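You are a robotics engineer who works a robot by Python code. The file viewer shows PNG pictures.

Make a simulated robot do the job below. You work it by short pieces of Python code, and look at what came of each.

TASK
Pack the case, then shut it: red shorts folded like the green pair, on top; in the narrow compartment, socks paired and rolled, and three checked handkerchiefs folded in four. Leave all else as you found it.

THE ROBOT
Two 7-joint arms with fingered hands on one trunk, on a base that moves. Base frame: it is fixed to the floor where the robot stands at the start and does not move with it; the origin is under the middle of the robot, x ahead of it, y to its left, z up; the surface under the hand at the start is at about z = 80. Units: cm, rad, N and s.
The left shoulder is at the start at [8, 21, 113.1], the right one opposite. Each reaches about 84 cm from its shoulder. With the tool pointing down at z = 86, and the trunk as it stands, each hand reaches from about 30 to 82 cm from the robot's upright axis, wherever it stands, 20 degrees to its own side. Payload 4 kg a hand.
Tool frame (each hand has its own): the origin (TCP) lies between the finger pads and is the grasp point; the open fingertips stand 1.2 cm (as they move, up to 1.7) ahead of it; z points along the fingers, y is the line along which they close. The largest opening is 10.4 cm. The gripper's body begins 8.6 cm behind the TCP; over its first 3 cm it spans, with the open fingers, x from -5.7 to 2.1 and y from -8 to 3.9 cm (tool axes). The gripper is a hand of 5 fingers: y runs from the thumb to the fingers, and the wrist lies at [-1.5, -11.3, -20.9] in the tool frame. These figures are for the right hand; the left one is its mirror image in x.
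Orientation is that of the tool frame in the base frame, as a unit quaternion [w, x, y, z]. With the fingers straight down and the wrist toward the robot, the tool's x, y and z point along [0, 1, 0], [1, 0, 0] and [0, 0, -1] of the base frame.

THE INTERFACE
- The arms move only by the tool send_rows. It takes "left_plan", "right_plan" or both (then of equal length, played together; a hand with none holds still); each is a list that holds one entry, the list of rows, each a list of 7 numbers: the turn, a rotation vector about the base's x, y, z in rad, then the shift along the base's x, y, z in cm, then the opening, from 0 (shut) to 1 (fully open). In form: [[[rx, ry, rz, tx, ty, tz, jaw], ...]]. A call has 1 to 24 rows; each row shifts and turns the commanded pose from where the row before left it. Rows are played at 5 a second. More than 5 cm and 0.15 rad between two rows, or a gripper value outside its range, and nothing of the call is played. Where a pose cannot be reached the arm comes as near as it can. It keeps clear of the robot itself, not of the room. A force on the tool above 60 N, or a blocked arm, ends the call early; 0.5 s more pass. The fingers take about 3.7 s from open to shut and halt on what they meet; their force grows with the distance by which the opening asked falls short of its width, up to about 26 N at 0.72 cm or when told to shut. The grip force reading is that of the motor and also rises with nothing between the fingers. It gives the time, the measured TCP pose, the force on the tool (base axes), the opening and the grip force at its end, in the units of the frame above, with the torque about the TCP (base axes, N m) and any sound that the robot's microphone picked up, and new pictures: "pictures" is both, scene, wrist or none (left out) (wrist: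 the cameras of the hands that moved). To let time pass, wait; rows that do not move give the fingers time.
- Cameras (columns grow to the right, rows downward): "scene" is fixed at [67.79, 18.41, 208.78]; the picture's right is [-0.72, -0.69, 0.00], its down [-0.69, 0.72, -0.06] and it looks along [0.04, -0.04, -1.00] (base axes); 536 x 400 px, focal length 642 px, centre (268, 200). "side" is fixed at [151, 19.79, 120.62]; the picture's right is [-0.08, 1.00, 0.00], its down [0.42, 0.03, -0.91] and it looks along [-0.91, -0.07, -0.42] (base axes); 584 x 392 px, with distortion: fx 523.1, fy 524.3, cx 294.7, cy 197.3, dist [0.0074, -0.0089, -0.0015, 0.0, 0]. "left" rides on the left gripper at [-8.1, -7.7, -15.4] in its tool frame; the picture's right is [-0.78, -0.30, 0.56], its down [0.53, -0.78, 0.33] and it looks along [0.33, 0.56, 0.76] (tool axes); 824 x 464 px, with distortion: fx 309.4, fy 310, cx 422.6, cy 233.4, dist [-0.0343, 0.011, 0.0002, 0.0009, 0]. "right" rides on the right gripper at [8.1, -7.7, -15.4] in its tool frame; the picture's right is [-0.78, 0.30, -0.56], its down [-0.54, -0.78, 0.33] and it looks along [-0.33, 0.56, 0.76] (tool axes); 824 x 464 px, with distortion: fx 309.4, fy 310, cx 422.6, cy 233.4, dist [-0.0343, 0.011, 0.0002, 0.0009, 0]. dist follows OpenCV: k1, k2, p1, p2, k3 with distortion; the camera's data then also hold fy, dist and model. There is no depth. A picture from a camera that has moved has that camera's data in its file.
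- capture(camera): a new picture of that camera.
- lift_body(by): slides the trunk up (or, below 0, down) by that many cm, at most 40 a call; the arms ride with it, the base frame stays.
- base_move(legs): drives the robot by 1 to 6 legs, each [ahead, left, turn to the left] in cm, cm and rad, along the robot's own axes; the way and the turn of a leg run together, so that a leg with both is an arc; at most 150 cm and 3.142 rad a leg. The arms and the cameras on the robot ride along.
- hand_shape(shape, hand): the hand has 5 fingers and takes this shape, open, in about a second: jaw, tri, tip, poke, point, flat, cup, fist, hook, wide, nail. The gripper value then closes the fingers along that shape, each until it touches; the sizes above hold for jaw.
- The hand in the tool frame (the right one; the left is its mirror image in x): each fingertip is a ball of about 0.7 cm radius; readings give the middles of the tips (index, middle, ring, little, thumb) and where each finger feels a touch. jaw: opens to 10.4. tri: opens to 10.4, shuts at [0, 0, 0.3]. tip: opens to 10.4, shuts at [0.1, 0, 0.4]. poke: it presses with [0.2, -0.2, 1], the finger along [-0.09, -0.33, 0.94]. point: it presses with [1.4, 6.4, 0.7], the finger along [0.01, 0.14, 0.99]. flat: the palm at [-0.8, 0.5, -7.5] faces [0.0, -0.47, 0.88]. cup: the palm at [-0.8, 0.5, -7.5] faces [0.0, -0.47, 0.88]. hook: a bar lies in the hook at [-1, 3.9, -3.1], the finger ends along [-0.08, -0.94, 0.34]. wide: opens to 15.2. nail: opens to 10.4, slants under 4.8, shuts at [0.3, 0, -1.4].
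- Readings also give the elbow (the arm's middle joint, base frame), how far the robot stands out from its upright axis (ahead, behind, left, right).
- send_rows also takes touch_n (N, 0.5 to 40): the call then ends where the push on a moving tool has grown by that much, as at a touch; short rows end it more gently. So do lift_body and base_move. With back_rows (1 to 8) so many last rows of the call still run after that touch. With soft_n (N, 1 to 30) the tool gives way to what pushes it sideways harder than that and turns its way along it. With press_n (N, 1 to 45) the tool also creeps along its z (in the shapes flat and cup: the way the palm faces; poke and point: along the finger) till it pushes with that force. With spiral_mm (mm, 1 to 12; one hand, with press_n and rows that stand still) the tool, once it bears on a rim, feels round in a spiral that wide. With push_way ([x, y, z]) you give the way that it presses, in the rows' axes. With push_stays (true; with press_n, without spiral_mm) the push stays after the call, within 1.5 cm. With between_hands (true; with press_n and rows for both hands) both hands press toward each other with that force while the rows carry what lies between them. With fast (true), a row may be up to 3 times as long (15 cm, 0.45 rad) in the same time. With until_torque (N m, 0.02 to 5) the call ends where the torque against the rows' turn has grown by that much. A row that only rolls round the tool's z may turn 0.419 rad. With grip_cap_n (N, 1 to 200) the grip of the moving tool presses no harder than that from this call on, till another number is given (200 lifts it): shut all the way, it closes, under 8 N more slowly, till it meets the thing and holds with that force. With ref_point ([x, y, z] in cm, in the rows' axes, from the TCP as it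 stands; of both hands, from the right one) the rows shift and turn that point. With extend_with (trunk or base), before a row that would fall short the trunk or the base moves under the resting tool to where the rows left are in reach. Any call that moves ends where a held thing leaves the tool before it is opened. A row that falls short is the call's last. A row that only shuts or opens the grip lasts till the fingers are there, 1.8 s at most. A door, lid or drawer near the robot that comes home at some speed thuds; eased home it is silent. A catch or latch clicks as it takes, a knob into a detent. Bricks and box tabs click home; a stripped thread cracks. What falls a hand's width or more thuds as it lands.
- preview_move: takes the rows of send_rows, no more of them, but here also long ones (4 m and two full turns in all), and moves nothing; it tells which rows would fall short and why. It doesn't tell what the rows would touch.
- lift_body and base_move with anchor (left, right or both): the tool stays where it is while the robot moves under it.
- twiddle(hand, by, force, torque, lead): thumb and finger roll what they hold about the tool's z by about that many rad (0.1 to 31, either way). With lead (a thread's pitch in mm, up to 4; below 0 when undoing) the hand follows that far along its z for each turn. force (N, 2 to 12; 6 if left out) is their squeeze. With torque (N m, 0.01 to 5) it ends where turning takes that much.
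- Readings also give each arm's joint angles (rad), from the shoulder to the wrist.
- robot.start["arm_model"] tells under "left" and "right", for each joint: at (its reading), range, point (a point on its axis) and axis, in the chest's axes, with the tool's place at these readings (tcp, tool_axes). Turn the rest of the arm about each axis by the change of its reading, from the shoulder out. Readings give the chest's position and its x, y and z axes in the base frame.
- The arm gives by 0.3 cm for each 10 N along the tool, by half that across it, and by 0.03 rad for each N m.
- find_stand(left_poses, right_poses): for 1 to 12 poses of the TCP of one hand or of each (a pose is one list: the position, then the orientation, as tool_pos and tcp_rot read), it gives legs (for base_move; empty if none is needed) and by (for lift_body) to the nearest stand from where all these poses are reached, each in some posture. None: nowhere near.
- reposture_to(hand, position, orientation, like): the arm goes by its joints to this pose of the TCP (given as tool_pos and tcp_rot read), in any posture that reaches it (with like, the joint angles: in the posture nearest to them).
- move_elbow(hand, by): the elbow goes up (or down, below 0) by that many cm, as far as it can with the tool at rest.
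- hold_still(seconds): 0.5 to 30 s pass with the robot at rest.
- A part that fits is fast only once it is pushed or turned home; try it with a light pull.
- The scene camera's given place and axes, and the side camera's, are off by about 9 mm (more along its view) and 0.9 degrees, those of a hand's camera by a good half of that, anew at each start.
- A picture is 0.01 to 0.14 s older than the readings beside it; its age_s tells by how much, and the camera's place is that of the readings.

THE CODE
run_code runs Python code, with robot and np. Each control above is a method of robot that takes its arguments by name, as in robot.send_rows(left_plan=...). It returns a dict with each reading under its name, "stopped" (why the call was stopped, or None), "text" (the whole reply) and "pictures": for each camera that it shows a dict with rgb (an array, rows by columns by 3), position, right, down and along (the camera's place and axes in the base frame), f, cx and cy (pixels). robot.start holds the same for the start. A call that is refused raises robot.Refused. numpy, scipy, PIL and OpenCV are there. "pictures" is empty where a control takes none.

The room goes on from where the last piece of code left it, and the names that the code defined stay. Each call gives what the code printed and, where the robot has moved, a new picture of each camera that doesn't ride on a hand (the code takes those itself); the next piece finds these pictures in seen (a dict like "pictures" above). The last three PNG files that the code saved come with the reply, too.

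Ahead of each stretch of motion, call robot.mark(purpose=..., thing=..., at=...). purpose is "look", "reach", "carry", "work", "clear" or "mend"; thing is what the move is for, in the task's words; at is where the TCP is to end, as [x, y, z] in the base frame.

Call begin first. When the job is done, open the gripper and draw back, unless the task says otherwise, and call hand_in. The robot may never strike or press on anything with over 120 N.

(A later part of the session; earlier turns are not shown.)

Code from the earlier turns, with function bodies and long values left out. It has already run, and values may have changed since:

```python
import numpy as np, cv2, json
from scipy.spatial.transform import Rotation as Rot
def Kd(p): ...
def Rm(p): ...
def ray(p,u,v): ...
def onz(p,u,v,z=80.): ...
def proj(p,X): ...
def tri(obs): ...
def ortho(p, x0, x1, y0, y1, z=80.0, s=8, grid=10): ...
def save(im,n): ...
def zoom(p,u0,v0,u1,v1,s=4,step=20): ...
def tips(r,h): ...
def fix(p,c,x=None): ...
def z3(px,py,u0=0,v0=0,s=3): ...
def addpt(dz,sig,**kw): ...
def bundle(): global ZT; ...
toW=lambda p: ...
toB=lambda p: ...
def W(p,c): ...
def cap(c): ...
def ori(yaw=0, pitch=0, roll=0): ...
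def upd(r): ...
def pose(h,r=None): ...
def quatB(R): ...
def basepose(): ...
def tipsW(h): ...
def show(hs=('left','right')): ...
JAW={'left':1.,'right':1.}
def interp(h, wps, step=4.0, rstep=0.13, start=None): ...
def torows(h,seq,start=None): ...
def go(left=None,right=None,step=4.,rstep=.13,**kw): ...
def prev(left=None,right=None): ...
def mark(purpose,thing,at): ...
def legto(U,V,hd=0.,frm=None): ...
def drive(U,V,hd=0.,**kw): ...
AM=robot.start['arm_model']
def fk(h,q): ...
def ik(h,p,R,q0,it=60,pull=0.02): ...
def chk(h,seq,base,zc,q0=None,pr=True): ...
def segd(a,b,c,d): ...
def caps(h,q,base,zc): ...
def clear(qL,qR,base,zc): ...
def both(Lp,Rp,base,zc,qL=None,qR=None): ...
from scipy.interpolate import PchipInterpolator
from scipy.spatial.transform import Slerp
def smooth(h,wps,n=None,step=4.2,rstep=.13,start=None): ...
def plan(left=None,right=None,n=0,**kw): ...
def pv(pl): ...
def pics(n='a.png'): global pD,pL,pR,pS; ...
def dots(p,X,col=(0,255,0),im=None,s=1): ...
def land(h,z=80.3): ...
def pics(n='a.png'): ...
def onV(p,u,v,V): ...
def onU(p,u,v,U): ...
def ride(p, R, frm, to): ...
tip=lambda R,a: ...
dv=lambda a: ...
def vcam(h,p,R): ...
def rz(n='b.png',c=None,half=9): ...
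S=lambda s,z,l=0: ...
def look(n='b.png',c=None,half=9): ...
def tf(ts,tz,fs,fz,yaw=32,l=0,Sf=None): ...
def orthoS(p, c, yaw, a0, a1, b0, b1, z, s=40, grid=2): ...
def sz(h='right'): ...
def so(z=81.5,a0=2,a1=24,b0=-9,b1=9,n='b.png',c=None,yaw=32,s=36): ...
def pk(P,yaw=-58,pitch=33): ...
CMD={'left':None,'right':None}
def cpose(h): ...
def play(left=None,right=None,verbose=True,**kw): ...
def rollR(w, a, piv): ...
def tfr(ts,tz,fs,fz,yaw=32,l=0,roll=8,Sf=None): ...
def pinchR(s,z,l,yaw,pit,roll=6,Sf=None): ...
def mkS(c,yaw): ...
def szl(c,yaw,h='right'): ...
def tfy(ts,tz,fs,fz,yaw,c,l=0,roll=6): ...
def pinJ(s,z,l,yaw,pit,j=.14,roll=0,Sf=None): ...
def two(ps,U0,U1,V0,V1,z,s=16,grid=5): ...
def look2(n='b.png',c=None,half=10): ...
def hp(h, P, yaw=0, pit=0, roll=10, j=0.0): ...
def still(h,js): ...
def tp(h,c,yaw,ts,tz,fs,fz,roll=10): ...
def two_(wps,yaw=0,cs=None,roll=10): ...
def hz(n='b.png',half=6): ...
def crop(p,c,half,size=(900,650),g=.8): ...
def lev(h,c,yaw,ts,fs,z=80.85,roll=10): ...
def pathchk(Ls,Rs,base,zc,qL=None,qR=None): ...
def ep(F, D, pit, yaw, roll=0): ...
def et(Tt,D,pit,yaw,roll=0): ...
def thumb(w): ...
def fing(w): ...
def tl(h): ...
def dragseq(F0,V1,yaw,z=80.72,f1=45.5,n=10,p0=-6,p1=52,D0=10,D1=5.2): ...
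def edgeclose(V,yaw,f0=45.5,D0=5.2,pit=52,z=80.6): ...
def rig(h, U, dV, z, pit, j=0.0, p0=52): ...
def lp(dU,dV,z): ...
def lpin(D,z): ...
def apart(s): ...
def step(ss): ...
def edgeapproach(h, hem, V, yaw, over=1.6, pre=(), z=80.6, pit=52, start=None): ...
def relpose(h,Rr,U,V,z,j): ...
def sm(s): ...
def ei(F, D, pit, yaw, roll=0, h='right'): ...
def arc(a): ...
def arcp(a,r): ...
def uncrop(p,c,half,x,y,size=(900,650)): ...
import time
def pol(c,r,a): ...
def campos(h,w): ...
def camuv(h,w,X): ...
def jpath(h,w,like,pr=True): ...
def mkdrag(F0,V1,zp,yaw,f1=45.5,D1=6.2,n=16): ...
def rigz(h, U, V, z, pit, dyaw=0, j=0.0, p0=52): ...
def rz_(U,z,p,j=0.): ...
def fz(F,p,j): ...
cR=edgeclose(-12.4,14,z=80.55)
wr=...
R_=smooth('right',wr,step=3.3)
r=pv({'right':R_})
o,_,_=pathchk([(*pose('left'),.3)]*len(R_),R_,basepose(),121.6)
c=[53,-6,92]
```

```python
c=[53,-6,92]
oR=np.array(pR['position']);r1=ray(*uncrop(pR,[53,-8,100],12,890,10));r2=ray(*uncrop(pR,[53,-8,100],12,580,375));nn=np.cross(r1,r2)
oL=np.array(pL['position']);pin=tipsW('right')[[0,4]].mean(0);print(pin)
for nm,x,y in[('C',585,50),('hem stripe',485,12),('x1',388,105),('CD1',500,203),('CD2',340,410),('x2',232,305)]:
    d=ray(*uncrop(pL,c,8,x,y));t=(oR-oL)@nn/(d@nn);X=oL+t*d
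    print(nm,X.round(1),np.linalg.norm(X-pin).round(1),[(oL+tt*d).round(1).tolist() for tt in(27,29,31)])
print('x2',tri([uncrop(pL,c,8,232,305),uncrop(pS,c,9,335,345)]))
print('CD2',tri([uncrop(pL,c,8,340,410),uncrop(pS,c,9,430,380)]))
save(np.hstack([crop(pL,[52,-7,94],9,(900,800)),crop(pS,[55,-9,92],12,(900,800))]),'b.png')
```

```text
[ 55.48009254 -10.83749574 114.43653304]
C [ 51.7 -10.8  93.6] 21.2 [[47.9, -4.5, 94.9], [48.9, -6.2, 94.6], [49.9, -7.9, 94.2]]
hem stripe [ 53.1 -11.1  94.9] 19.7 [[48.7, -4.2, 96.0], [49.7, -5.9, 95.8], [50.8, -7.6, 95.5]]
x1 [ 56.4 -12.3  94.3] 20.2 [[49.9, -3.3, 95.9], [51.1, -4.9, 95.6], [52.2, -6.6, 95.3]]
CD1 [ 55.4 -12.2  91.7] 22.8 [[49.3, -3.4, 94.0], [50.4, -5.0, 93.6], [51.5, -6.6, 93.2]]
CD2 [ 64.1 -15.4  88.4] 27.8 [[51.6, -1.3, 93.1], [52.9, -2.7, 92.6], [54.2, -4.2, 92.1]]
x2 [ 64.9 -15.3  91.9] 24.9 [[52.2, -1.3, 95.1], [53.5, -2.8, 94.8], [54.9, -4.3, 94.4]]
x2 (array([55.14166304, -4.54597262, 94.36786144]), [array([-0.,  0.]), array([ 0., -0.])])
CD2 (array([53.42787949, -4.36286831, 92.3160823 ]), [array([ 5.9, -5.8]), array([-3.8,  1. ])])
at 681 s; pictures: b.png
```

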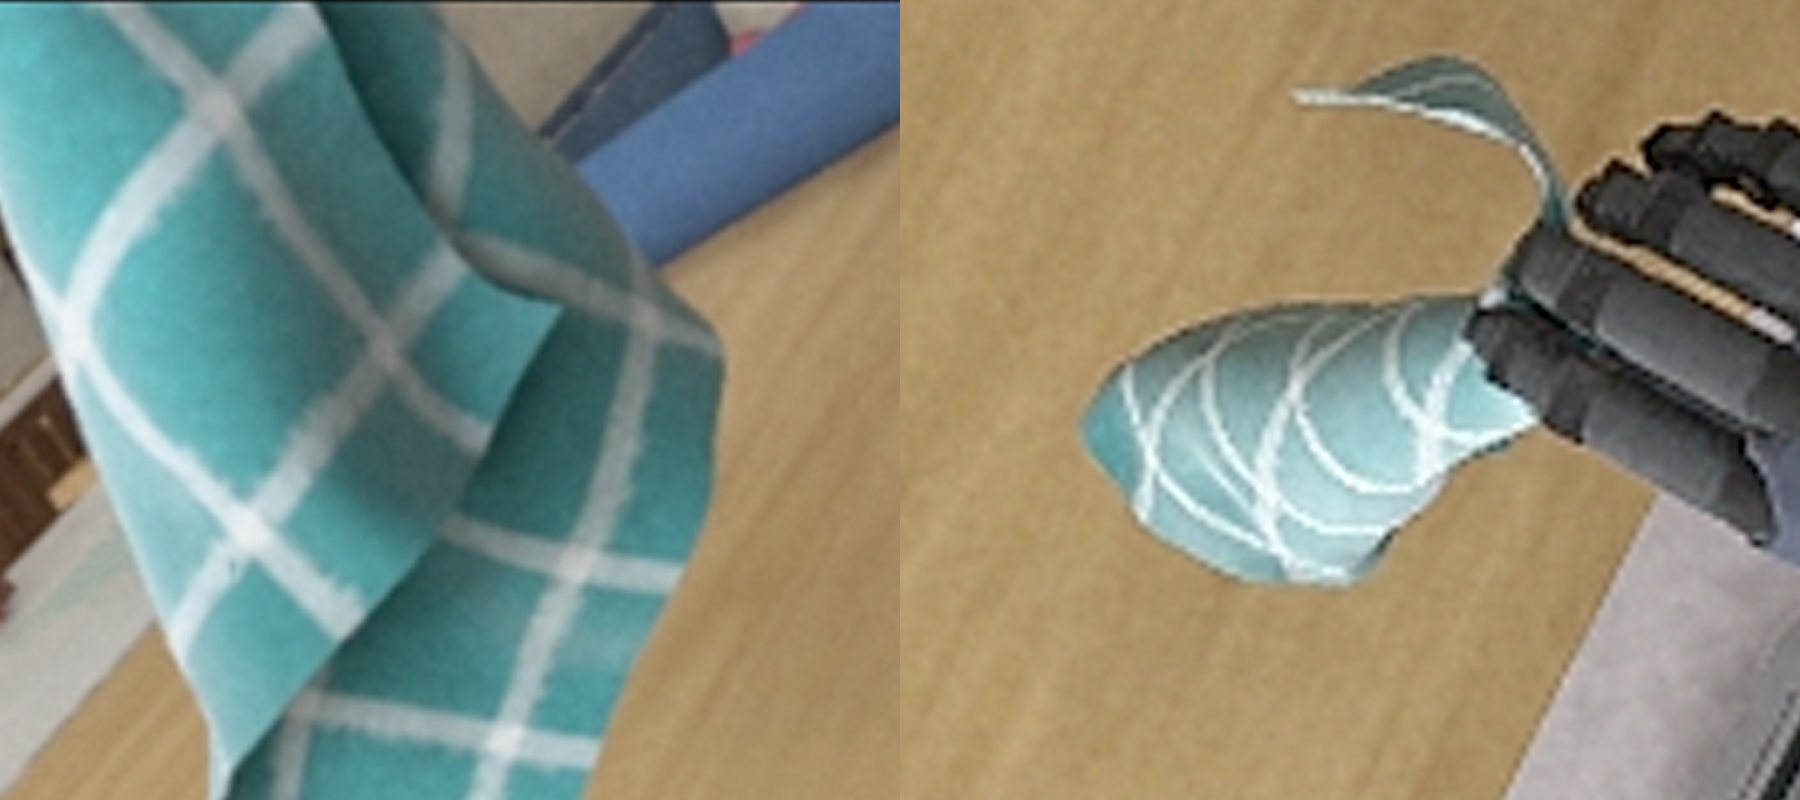

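```python
def shake(yaw,dip=0):
    # left hand, fingers pointing along yaw (dipped by dip), fingers on the left, thumb on the right, index up
    z=np.array([np.cos(np.radians(yaw))*np.cos(np.radians(dip)),np.sin(np.radians(yaw))*np.cos(np.radians(dip)),-np.sin(np.radians(dip))]);y=np.array([-np.sin(np.radians(yaw)),np.cos(np.radians(yaw)),0]);return Rot.from_matrix(np.stack([np.cross(y,z),y,z],1))
b=basepose();print(np.round(AM['right']['range'],2))
pR0,RR0=pose('right')
for V in(-12,-22,-32):
  for U in(55,62):
    row=[]
    for yw,pt,rl in[(-25,45,-12),(-40,45,-12),(-55,45,-12),(-40,25,-12),(-60,25,-12),(-30,45,-35)]:
        seq=smooth('right',[([U,V,114.4],ori(yw,pt,rl),0)])
        res=chk('right',seq,b,121.6,pr=False);row.append('%.1f/%.2f/%d'%(res[-1,0],res[:,2].min(),res[-1,3]))
    print(V,U,row)
for V in(-6,-16,-26):
  for U in(53,60):
    row=[]
    for yw,dp in[(30,10),(15,10),(0,10),(-15,10),(0,30),(15,30)]:
        seq=smooth('left',[([U-6,V,93],shake(yw,dp),.5),([U,V,94],shake(yw,dp),.5)])
        res=chk('left',seq,b,121.6,pr=False);row.append('%.1f/%.2f/%d'%(res[-1,0],res[:,2].min(),res[-1,3]))
    print('L',V,U,row)
```

```text
[[-1.87  1.87]
 [-1.15  2.16]
 [-2.57  2.57]
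 [ 0.03  2.57]
 [-2.86  2.86]
 [-2.01  2.01]
 [-3.    3.  ]]
-12 55 ['0.0/0.62/99', '0.0/0.59/103', '0.0/0.35/108', '0.0/0.53/111', '0.0/0.26/116', '0.0/0.46/105']
-12 62 ['0.0/0.66/102', '0.0/0.60/107', '0.0/0.25/114', '0.0/0.55/114', '0.5/0.02/122', '0.0/0.44/110']
-22 55 ['0.0/0.64/97', '0.0/0.63/100', '0.0/0.55/104', '0.0/0.52/109', '0.0/0.45/112', '0.0/0.62/101']
-22 62 ['0.0/0.69/99', '0.0/0.66/103', '0.0/0.52/108', '0.0/0.55/111', '0.0/0.39/116', '0.0/0.63/105']
-32 55 ['0.0/0.63/96', '0.0/0.65/99', '0.0/0.64/102', '0.0/0.51/109', '0.0/0.56/111', '0.0/0.63/99']
-32 62 ['0.0/0.68/98', '0.0/0.68/101', '0.0/0.67/105', '0.0/0.55/110', '0.0/0.55/114', '0.0/0.66/102']
L -6 53 ['4.5/0.02/109', '2.4/0.02/109', '1.4/0.02/109', '0.0/0.64/92', '0.0/0.11/104', '1.0/0.02/108']
L -6 60 ['7.1/0.02/109', '5.0/0.02/109', '0.0/0.60/100', '0.5/0.02/103', '0.0/0.31/101', '4.6/0.02/108']
L -16 53 ['4.2/0.02/109', '1.8/0.02/108', '1.2/0.02/105', '0.0/0.15/103', '0.8/0.02/107', '3.1/0.02/107']
L -16 60 ['5.8/0.02/109', '3.4/0.02/108', '4.2/0.02/108', '2.1/0.02/98', '0.7/0.03/108', '2.9/0.02/109']
L -26 53 ['11.3/0.02/107', '8.5/0.02/107', '3.9/0.02/108', '2.9/0.02/100', '2.4/0.03/109', '4.5/0.02/112']
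L -26 60 ['15.1/0.02/106', '6.5/0.03/106', '4.6/0.02/105', '3.0/0.02/103', '3.9/0.02/111', '6.1/0.02/112']
at 681 s; pictures: none, as the robot has not moved
```

```python
def shk(yaw,dip=0,up=0):
    R=shake(yaw,dip);z=R.as_matrix()[:,2];return Rot.from_rotvec(z*np.radians(up))*R
print(shk(-20,10,20).as_matrix().round(2))
for (U,V,yw,pt) in[(55,-12,-60,45),(55,-12,-65,55),(55,-16,-65,45),(52,-12,-65,50),(55,-8,-60,50),(55,-12,-75,55)]:
    seq=smooth('right',[([U,V,114.4],ori(yw,pt,-12),0)]);res=chk('right',seq,b,121.6,pr=False)
    row=[]
    for ly,dp,up in[(-15,10,20),(-30,10,20),(-20,20,25),(-10,15,35)]:
        Rl=shk(ly,dp,up);P=np.array([U+1,V+3.5,95.3]);z=Rl.as_matrix()[:,2]
        sl=smooth('left',[(P-7*z,Rl,.5),(P,Rl,.5)])
        qR=None
        o,_,qR=pathchk([(*pose('left'),0)]*len(seq),seq,b,121.6)
        o,_,_=pathchk(sl,[seq[-1]]*len(sl),b,121.6,qR=qR);row.append('%.1f/%.2f/%d/c%.0f'%(o[-1,0],o[:,1].min(),o[-1,2],o[:,6].min()))
    print((U,V,yw,pt),'%.1f/%.2f/%d'%(res[-1,0],res[:,2].min(),res[-1,3]),row)
```

```text
[[-0.04  0.38  0.93]
 [ 0.38  0.86 -0.34]
 [-0.93  0.34 -0.17]]
(55, -12, -60, 45) 0.0/0.26/110 ['0.0/0.14/100/c4', '0.0/0.20/97/c3', '0.0/0.50/92/c2', '0.0/0.13/100/c4']
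(55, -12, -65, 55) 0.0/0.13/110 ['0.0/0.14/100/c2', '0.0/0.20/97/c2', '0.0/0.50/92/c0', '0.0/0.13/100/c3']
(55, -16, -65, 45) 0.0/0.25/110 ['0.0/0.09/102/c3', '0.0/0.17/99/c2', '0.0/0.46/93/c1', '0.0/0.08/102/c3']
(52, -12, -65, 50) 0.0/0.17/109 ['0.0/0.27/99/c2', '0.0/0.35/96/c1', '0.0/0.30/98/c-1', '0.0/0.26/99/c2']
(55, -8, -60, 50) 0.0/0.14/112 ['0.0/0.18/99/c4', '0.0/0.21/95/c4', '0.0/0.23/98/c2', '0.0/0.17/99/c5']
(55, -12, -75, 55) 6.4/0.02/119 ['0.0/0.14/100/c6', '0.0/0.20/97/c6', '0.0/0.50/92/c5', '0.0/0.13/100/c5']
at 681 s; pictures: none, as the robot has not moved
```

```python
Rl=shk(-22,15,22)
pl=plan(right=[([55,-11,114.6],ori(-58,38,-12),0)],left=[([43.5,-2,94.5],Rl,.5)],rstep=.095)
o,_,_=pathchk(pl['left'],pl['right'],b,121.6);print(o[:,[1,4,6]].T)
r=pv(pl)
if 'every row' in r['text'] and o[:,6].min()>2:
    mark('reach','teal handkerchief',[55.5,-7,95])
    play(**pl);time.sleep(2.5)
    pics('a.png');c=[55,-8,94];save(np.vstack([np.hstack([crop(pS,c,11),crop(pL,c,10)]),np.hstack([crop(pD,c,12),crop(pR,[55,-8,100],14)])]),'b.png')
```

```text
[[ 0.65  0.81  0.93  0.89  0.86  0.83  0.8   0.78  0.76  0.76  0.75  0.75  0.62  0.47  0.33  0.22  0.12  0.03]
 [ 0.68  0.65  0.65  0.67  0.71  0.75  0.79  0.8   0.78  0.75  0.71  0.66  0.61  0.55  0.49  0.42  0.35  0.28]
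 [23.38 22.13 21.11 20.34 18.62 15.26 12.44 10.03  8.07  6.46  5.17  4.04  3.36  3.18  2.93  3.22  3.35  3.75]]
18 rows: every row is in reach
left fingertips at the last pose, as now bent (base frame): [[43.3, 12.4, 95.8], [42.9, 13.1, 94.3], [42.2, 13.8, 92.8], [40.8, 14.7, 91.9], [42.2, 8.5, 93.6]]
right fingertips at the last pose, as now bent (base frame): [[57.1, 4.8, 114.9], [55.5, 4.0, 114.7], [53.8, 3.4, 115.1], [52.5, 2.9, 116.5], [55.9, 5.3, 114.2]]
left p [43.55 -2.07 94.49] y [0.44 0.82 0.36] z [ 0.89 -0.37 -0.26] open 5.06 grip 0.0 F [-0.   1.7 -0.5] elb [ 4. 23. 92.] q [ 1.19  0.15 -2.21  1.68  1.68  1.24 -0.47]
right p [ 55.02 -11.01 114.55] y [ 0.41 -0.67  0.62] z [ 0.14 -0.62 -0.77] open 0.0 grip 14.3 F [ 1.3 -0.8 -2.8] elb [ 27. -10. 110.] q [-0.6   1.26 -0.24  0.73 -1.23 -2.02  1.07]
base [-4.749 -3.71  -0.011] chest z 121.53 t 685.8 stopped None
at 689 s; pictures: scene, side, a.png, b.png
```

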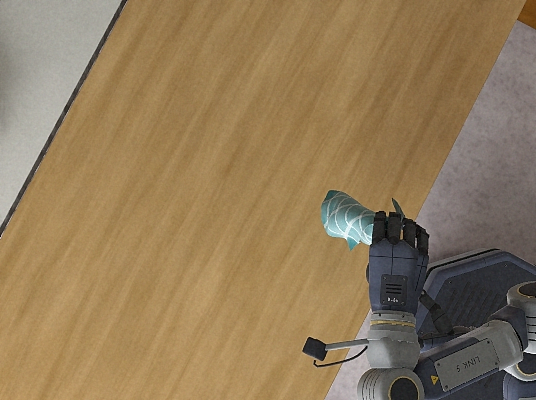

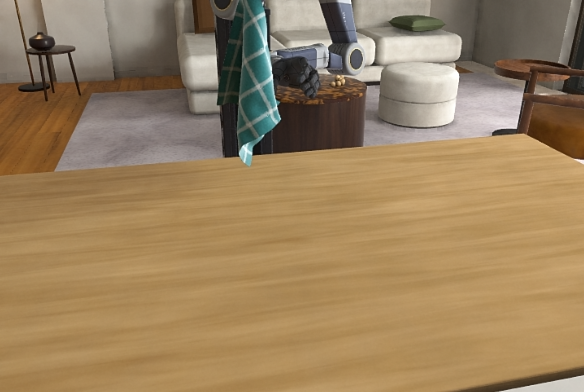

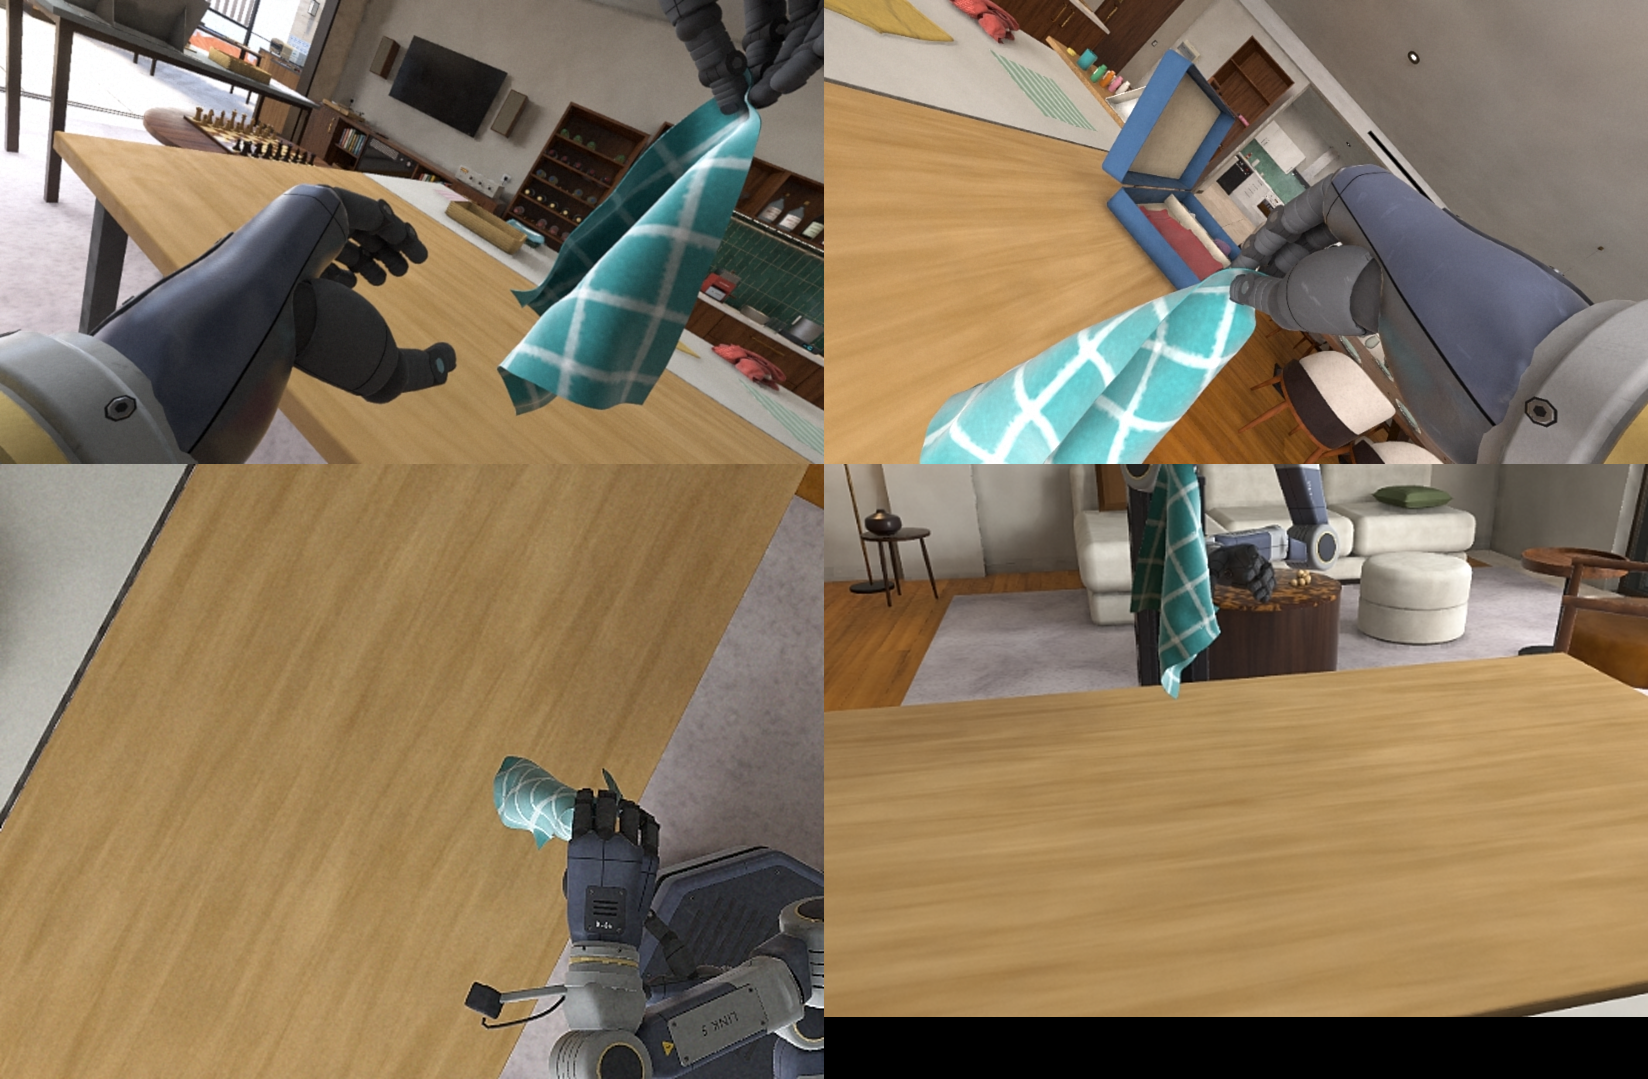

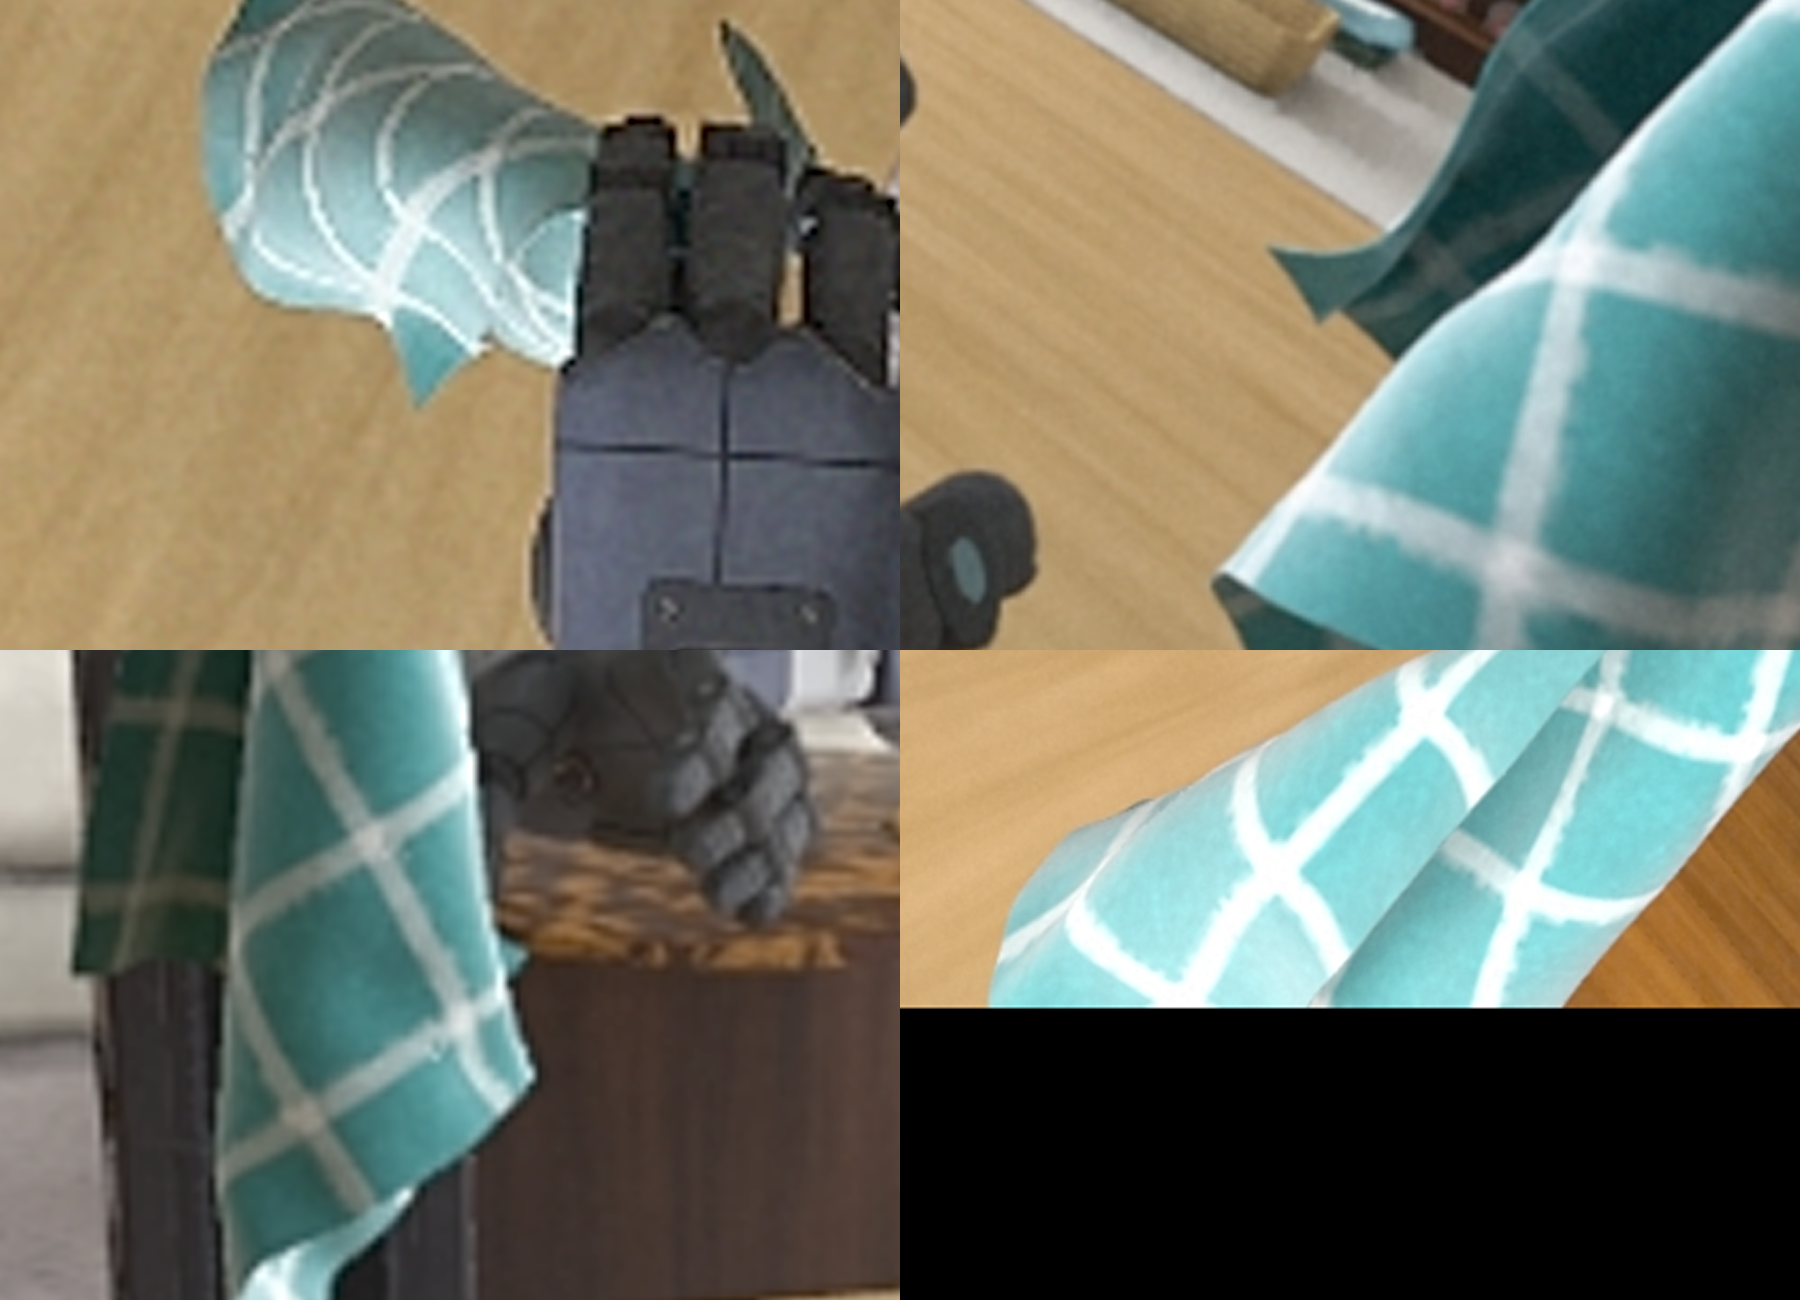

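```python
c=[55,-8,94]
Ct,res=tri([uncrop(pS,c,11,418,408),uncrop(pL,c,10,368,246),uncrop(pD,c,12,526,310)]);print('C',Ct.round(2),res)
print('hem BC bend',tri([uncrop(pS,c,11,478,348),uncrop(pL,c,10,490,236)]))
print('hem CD bend',tri([uncrop(pS,c,11,388,320),uncrop(pL,c,10,420,322)]))
print('lobe',tri([uncrop(pS,c,11,570,365),uncrop(pL,c,10,312,582)]))
print('x2',tri([uncrop(pS,c,11,250,235),uncrop(pD,c,12,460,372)]))
save(np.hstack([crop(pL,Ct+[0,-1,1],6,(900,800)),crop(pS,Ct+[0,-2,0],6,(900,800))]),'b.png')
```

```text
C [54.87 -5.87 94.36] [array([-0.2, -0.2]), array([-0.1,  1.5]), array([ 0.4, -0.7])]
hem BC bend (array([54.45338361, -7.66592783, 96.19106137]), [array([-0.1,  0.2]), array([0.4, 0.2])])
hem CD bend (array([56.2926054 , -7.50241598, 93.23909683]), [array([ 0.1, -0.3]), array([-0.5, -0.3])])
lobe (array([51.27329839, -8.56171104, 89.44483116]), [array([-0.5,  0.9]), array([2.1, 1.5])])
x2 (array([60.20798295, -8.16753271, 94.18195366]), [array([ 1.7, -2.2]), array([2.7, 0.1])])
at 689 s; pictures: b.png
```

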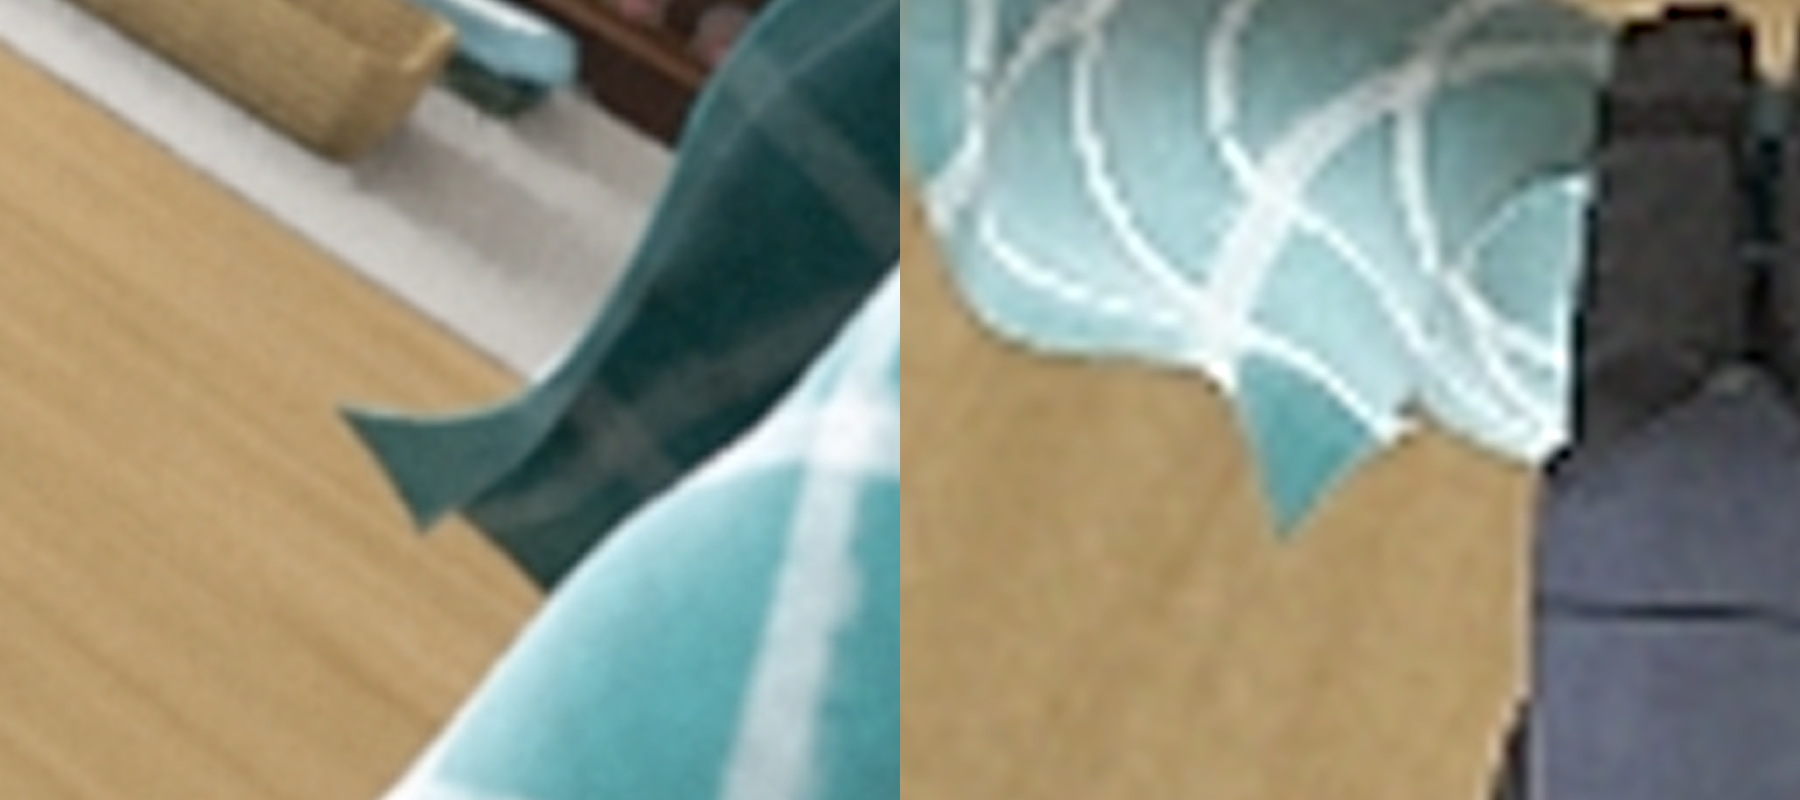

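```python
Rl=shk(-45,12,17);z=Rl.as_matrix()[:,2];P=np.array([56.1,-7.8,95.3]);j=.34
def at(P,R,j): return (np.array(P)-.35*R.as_matrix()[:,2],R,j)
L=smooth('left',[at(P-6.5*z,Rl,j),at(P-3*z,Rl,j)],step=2.2)+[at(P-d*z,Rl,j) for d in(1.8,.7,0)]
print([thumb(w).round(1).tolist() for w in L],fing(L[-1]).round(1))
o,_,_=pathchk(L,[(*pose('right'),0)]*len(L),b,121.6);print(o[:,[0,1,6]].T)
r=pv({'left':L})
if 'every row' in r['text'] and o[:,6].min()>1:
    play(left=L);print(tipsW('left').round(1))
    pics('a.png');c=[55.5,-8,95];save(np.hstack([crop(pL,c,7,(600,650)),crop(pS,c,7,(600,650)),crop(pD,c,7,(600,650))]),'b.png')
```

```text
[[44.4, -4.7, 94.3], [46.2, -4.7, 95.1], [47.9, -4.7, 95.7], [49.5, -4.8, 95.9], [50.9, -5.7, 95.8], [52.2, -7.3, 95.2], [53.0, -8.1, 95.0], [53.8, -8.9, 94.7], [54.3, -9.4, 94.6]] [57.9 -6.3 96. ]
[[0.   0.   0.   0.   0.   0.   0.   0.   0.  ]
 [0.65 0.7  0.81 0.9  0.95 0.99 1.02 1.04 1.07]
 [2.89 3.81 4.02 4.69 5.53 6.98 7.85 8.68 9.22]]
9 rows: every row is in reach
left fingertips at the last pose, as now bent (base frame): [[57.7, 11.2, 96.8], [57.7, 11.8, 95.2], [57.2, 12.6, 93.7], [56.3, 13.8, 92.6], [54.3, 6.1, 94.4]]
left p [55.87 -7.54 95.42] y [0.72 0.64 0.29] z [ 0.7  -0.69 -0.21] open 3.58 grip 0.0 F [0.8 0.8 0.6] elb [13. 23. 93.] q [ 0.4   0.41 -1.26  1.43  1.92  0.67 -0.33]
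base [-4.749 -3.71  -0.011] chest z 121.53 t 691.4 stopped None
[[57.9 -6.4 96.6]
 [58.  -5.8 95. ]
 [57.9 -4.9 93.5]
 [57.2 -3.5 92.5]
 [54.2 -9.4 94.5]]
at 693 s; pictures: scene, side, a.png, b.png
```

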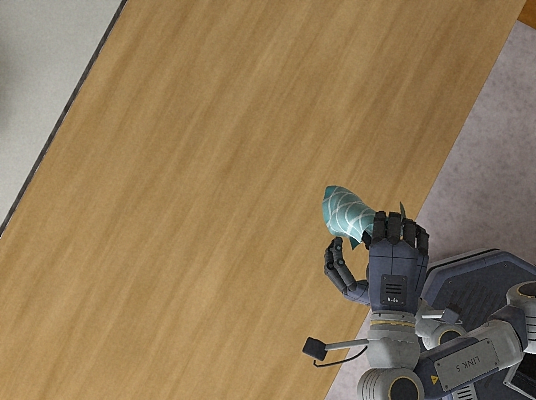

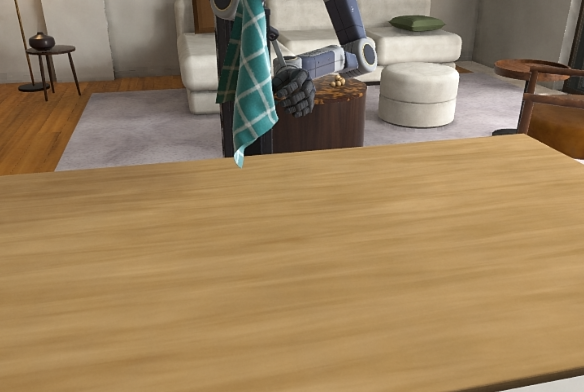

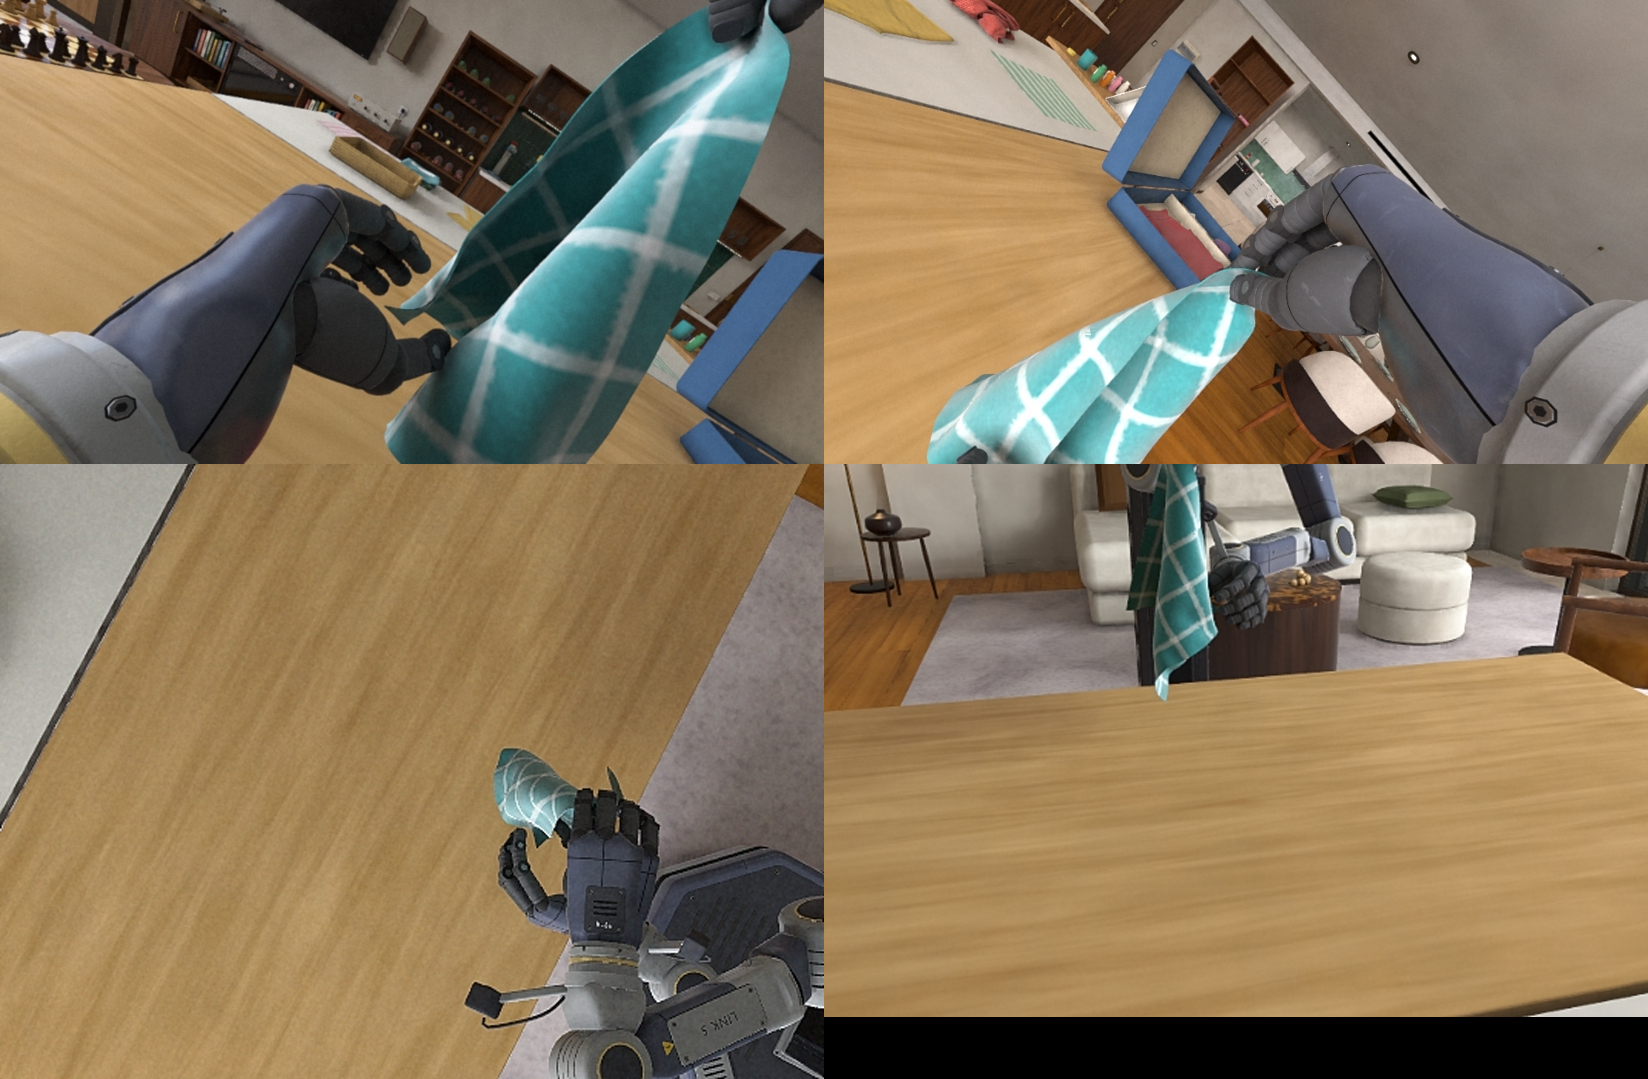

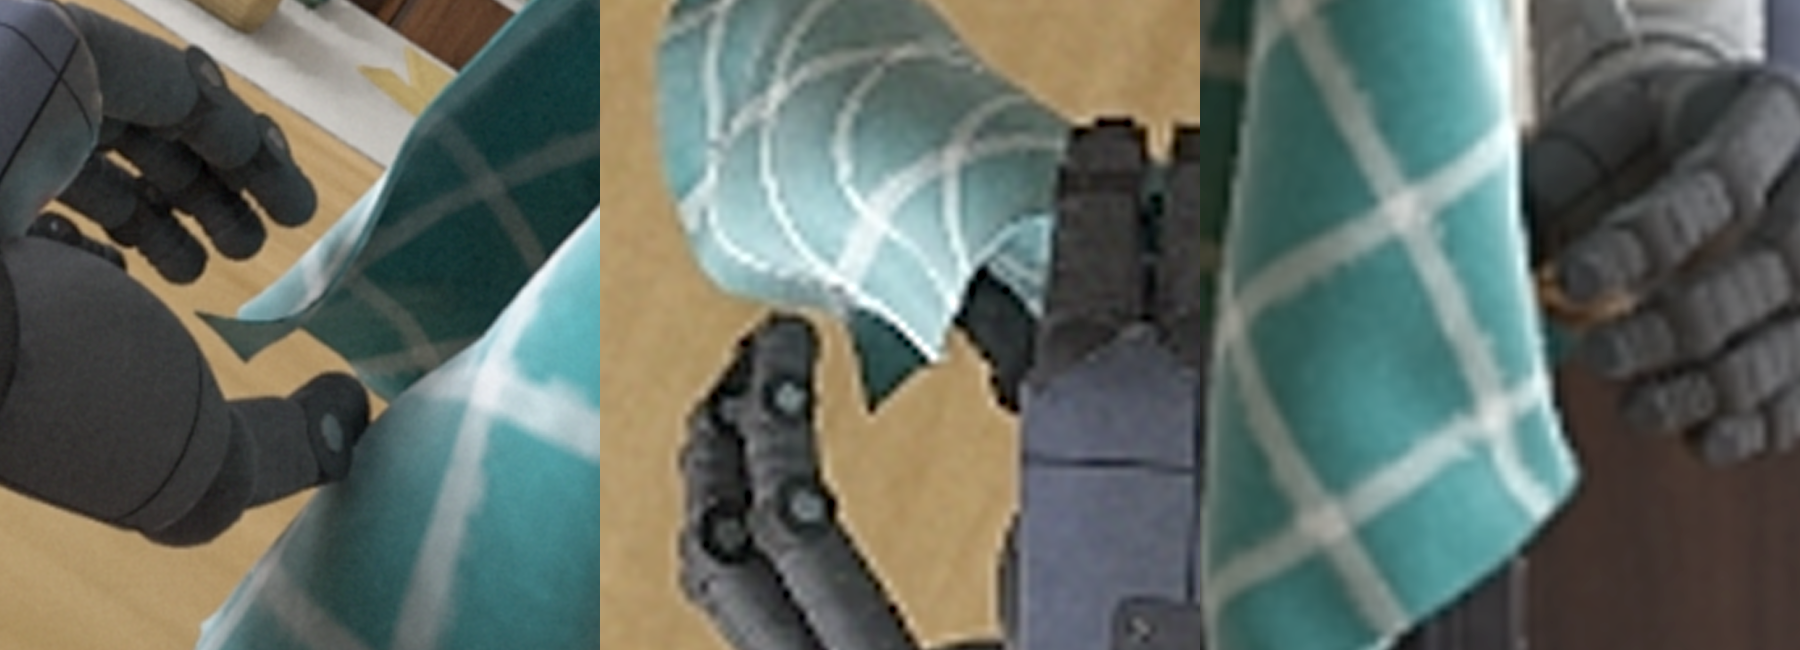

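```python
L=[at(P+.45*min(1,i/4)*z+[.05*i*.7,0,0],Rl,max(0,.34-.052*i)) for i in range(1,10)]
play(left=L,grip_cap_n=14);print(tl('left'))
R0={'right':ori(14,52),'left':ori(-10,52)};P0={'right':np.array([0,-14.3,0]),'left':np.array([0,5.0,0])}
wr=[([55.5,-12,114],ori(-25,36,-10),0),([57,-13,113],ori(3,30,-4),0),rig('right',61,.5,109.5,20),rig('right',66,0,105,14)]
Lm=lambda s:Slerp([0,1],Rot.concatenate([pose('left')[1],rig('left',0,0,0,14)[1]]))(s)
wl=[([56.3,-4.5,96.3],Lm(.15),0),([57.5,1.5,101],Lm(.45),0),([61,4.3,104.3],Lm(.78),0),rig('left',66,0,105,14)]
def sync(h,wps,n):
    p,R=pose(h);t=np.linspace(0,1,len(wps)+1);f=PchipInterpolator(t,np.array([p]+[w[0] for w in wps]));sl=Slerp(t,Rot.concatenate([R]+[w[1] for w in wps]))
    Js=[JAW[h]]+[w[2] for w in wps]
    return [(f(s),sl(s),float(np.interp(s,t,Js))) for s in np.linspace(0,1,n+1)[1:]]
pl={'left':sync('left',wl,20),'right':sync('right',wr,20)}
print([round(float(np.linalg.norm(a[0]-c_[0])),1) for a,c_ in zip(pl['left'],pl['right'])])
o,_,_=pathchk(pl['left'],pl['right'],b,121.6);print(o[:,[1,2,4,5,6]].T)
r=pv(pl)
pics('a.png');c=[55.5,-8,95];save(np.hstack([crop(pL,c,7,(600,650)),crop(pS,c,7,(600,650)),crop(pD,c,7,(600,650))]),'b.png')
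```

```text
left p [56.44 -7.8  95.29] y [0.72 0.63 0.29] z [ 0.69 -0.69 -0.21] open 0.36 grip 14.0 F [-0.   0.2  1.2] elb [14. 23. 93.] q [ 0.38  0.43 -1.25  1.4   1.93  0.66 -0.31]
base [-4.749 -3.71  -0.011] chest z 121.53 t 695.9 stopped None
[[-0.54  1.02  0.42]
 [ 1.09  0.66  0.31]
 [ 2.83  0.41  0.07]
 [ 4.22  0.63 -1.23]
 [-0.1  -0.04 -0.02]]
[19.6, 19.5, 19.4, 19.3, 19.2, 19.1, 18.9, 18.8, 18.8, 18.8, 18.8, 18.8, 18.7, 18.8, 18.8, 18.9, 19.0, 19.1, 19.2, 19.3]
[[  0.93   0.86   0.74   0.62   0.51   0.35   0.2    0.05   0.02   0.02   0.02   0.02   0.02   0.02   0.02   0.02   0.02   0.02   0.72   0.82]
 [ 92.45  92.07  92.03  92.37  93.37  96.05 100.02 105.31 117.4  133.23 134.92 136.38 137.52 138.27 138.7  138.7  138.7  138.7  116.9  113.75]
 [  0.37   0.51   0.62   0.72   0.8    0.85   0.87   0.88   0.85   0.84   0.81   0.79   0.77   0.75   0.72   0.74   0.75   0.77   0.79   0.81]
 [109.3  107.86 106.26 104.88 103.76 103.43 103.41 103.67 104.26 105.19 106.76 108.35 109.83 111.07 112.05 112.17 112.11 111.96 111.77 111.59]
 [  8.53   7.97   7.72   7.78   7.91   8.04   7.94   6.4    5.86   6.97   7.39   7.81   8.32   8.92   9.6    9.42   9.28   9.22   5.88   5.48]]
20 rows: every row is in reach
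left fingertips at the last pose, as now bent (base frame): [[62.9, 23.3, 104.9], [62.3, 25.0, 104.7], [61.8, 26.6, 104.7], [61.4, 28.1, 105.8], [61.7, 23.7, 105.0]]
right fingertips at the last pose, as now bent (base frame): [[68.0, 6.3, 105.1], [68.2, 4.6, 104.6], [68.6, 2.8, 104.7], [69.4, 1.4, 105.7], [67.1, 5.5, 104.8]]
at 697 s; pictures: scene, side, a.png, b.png
```

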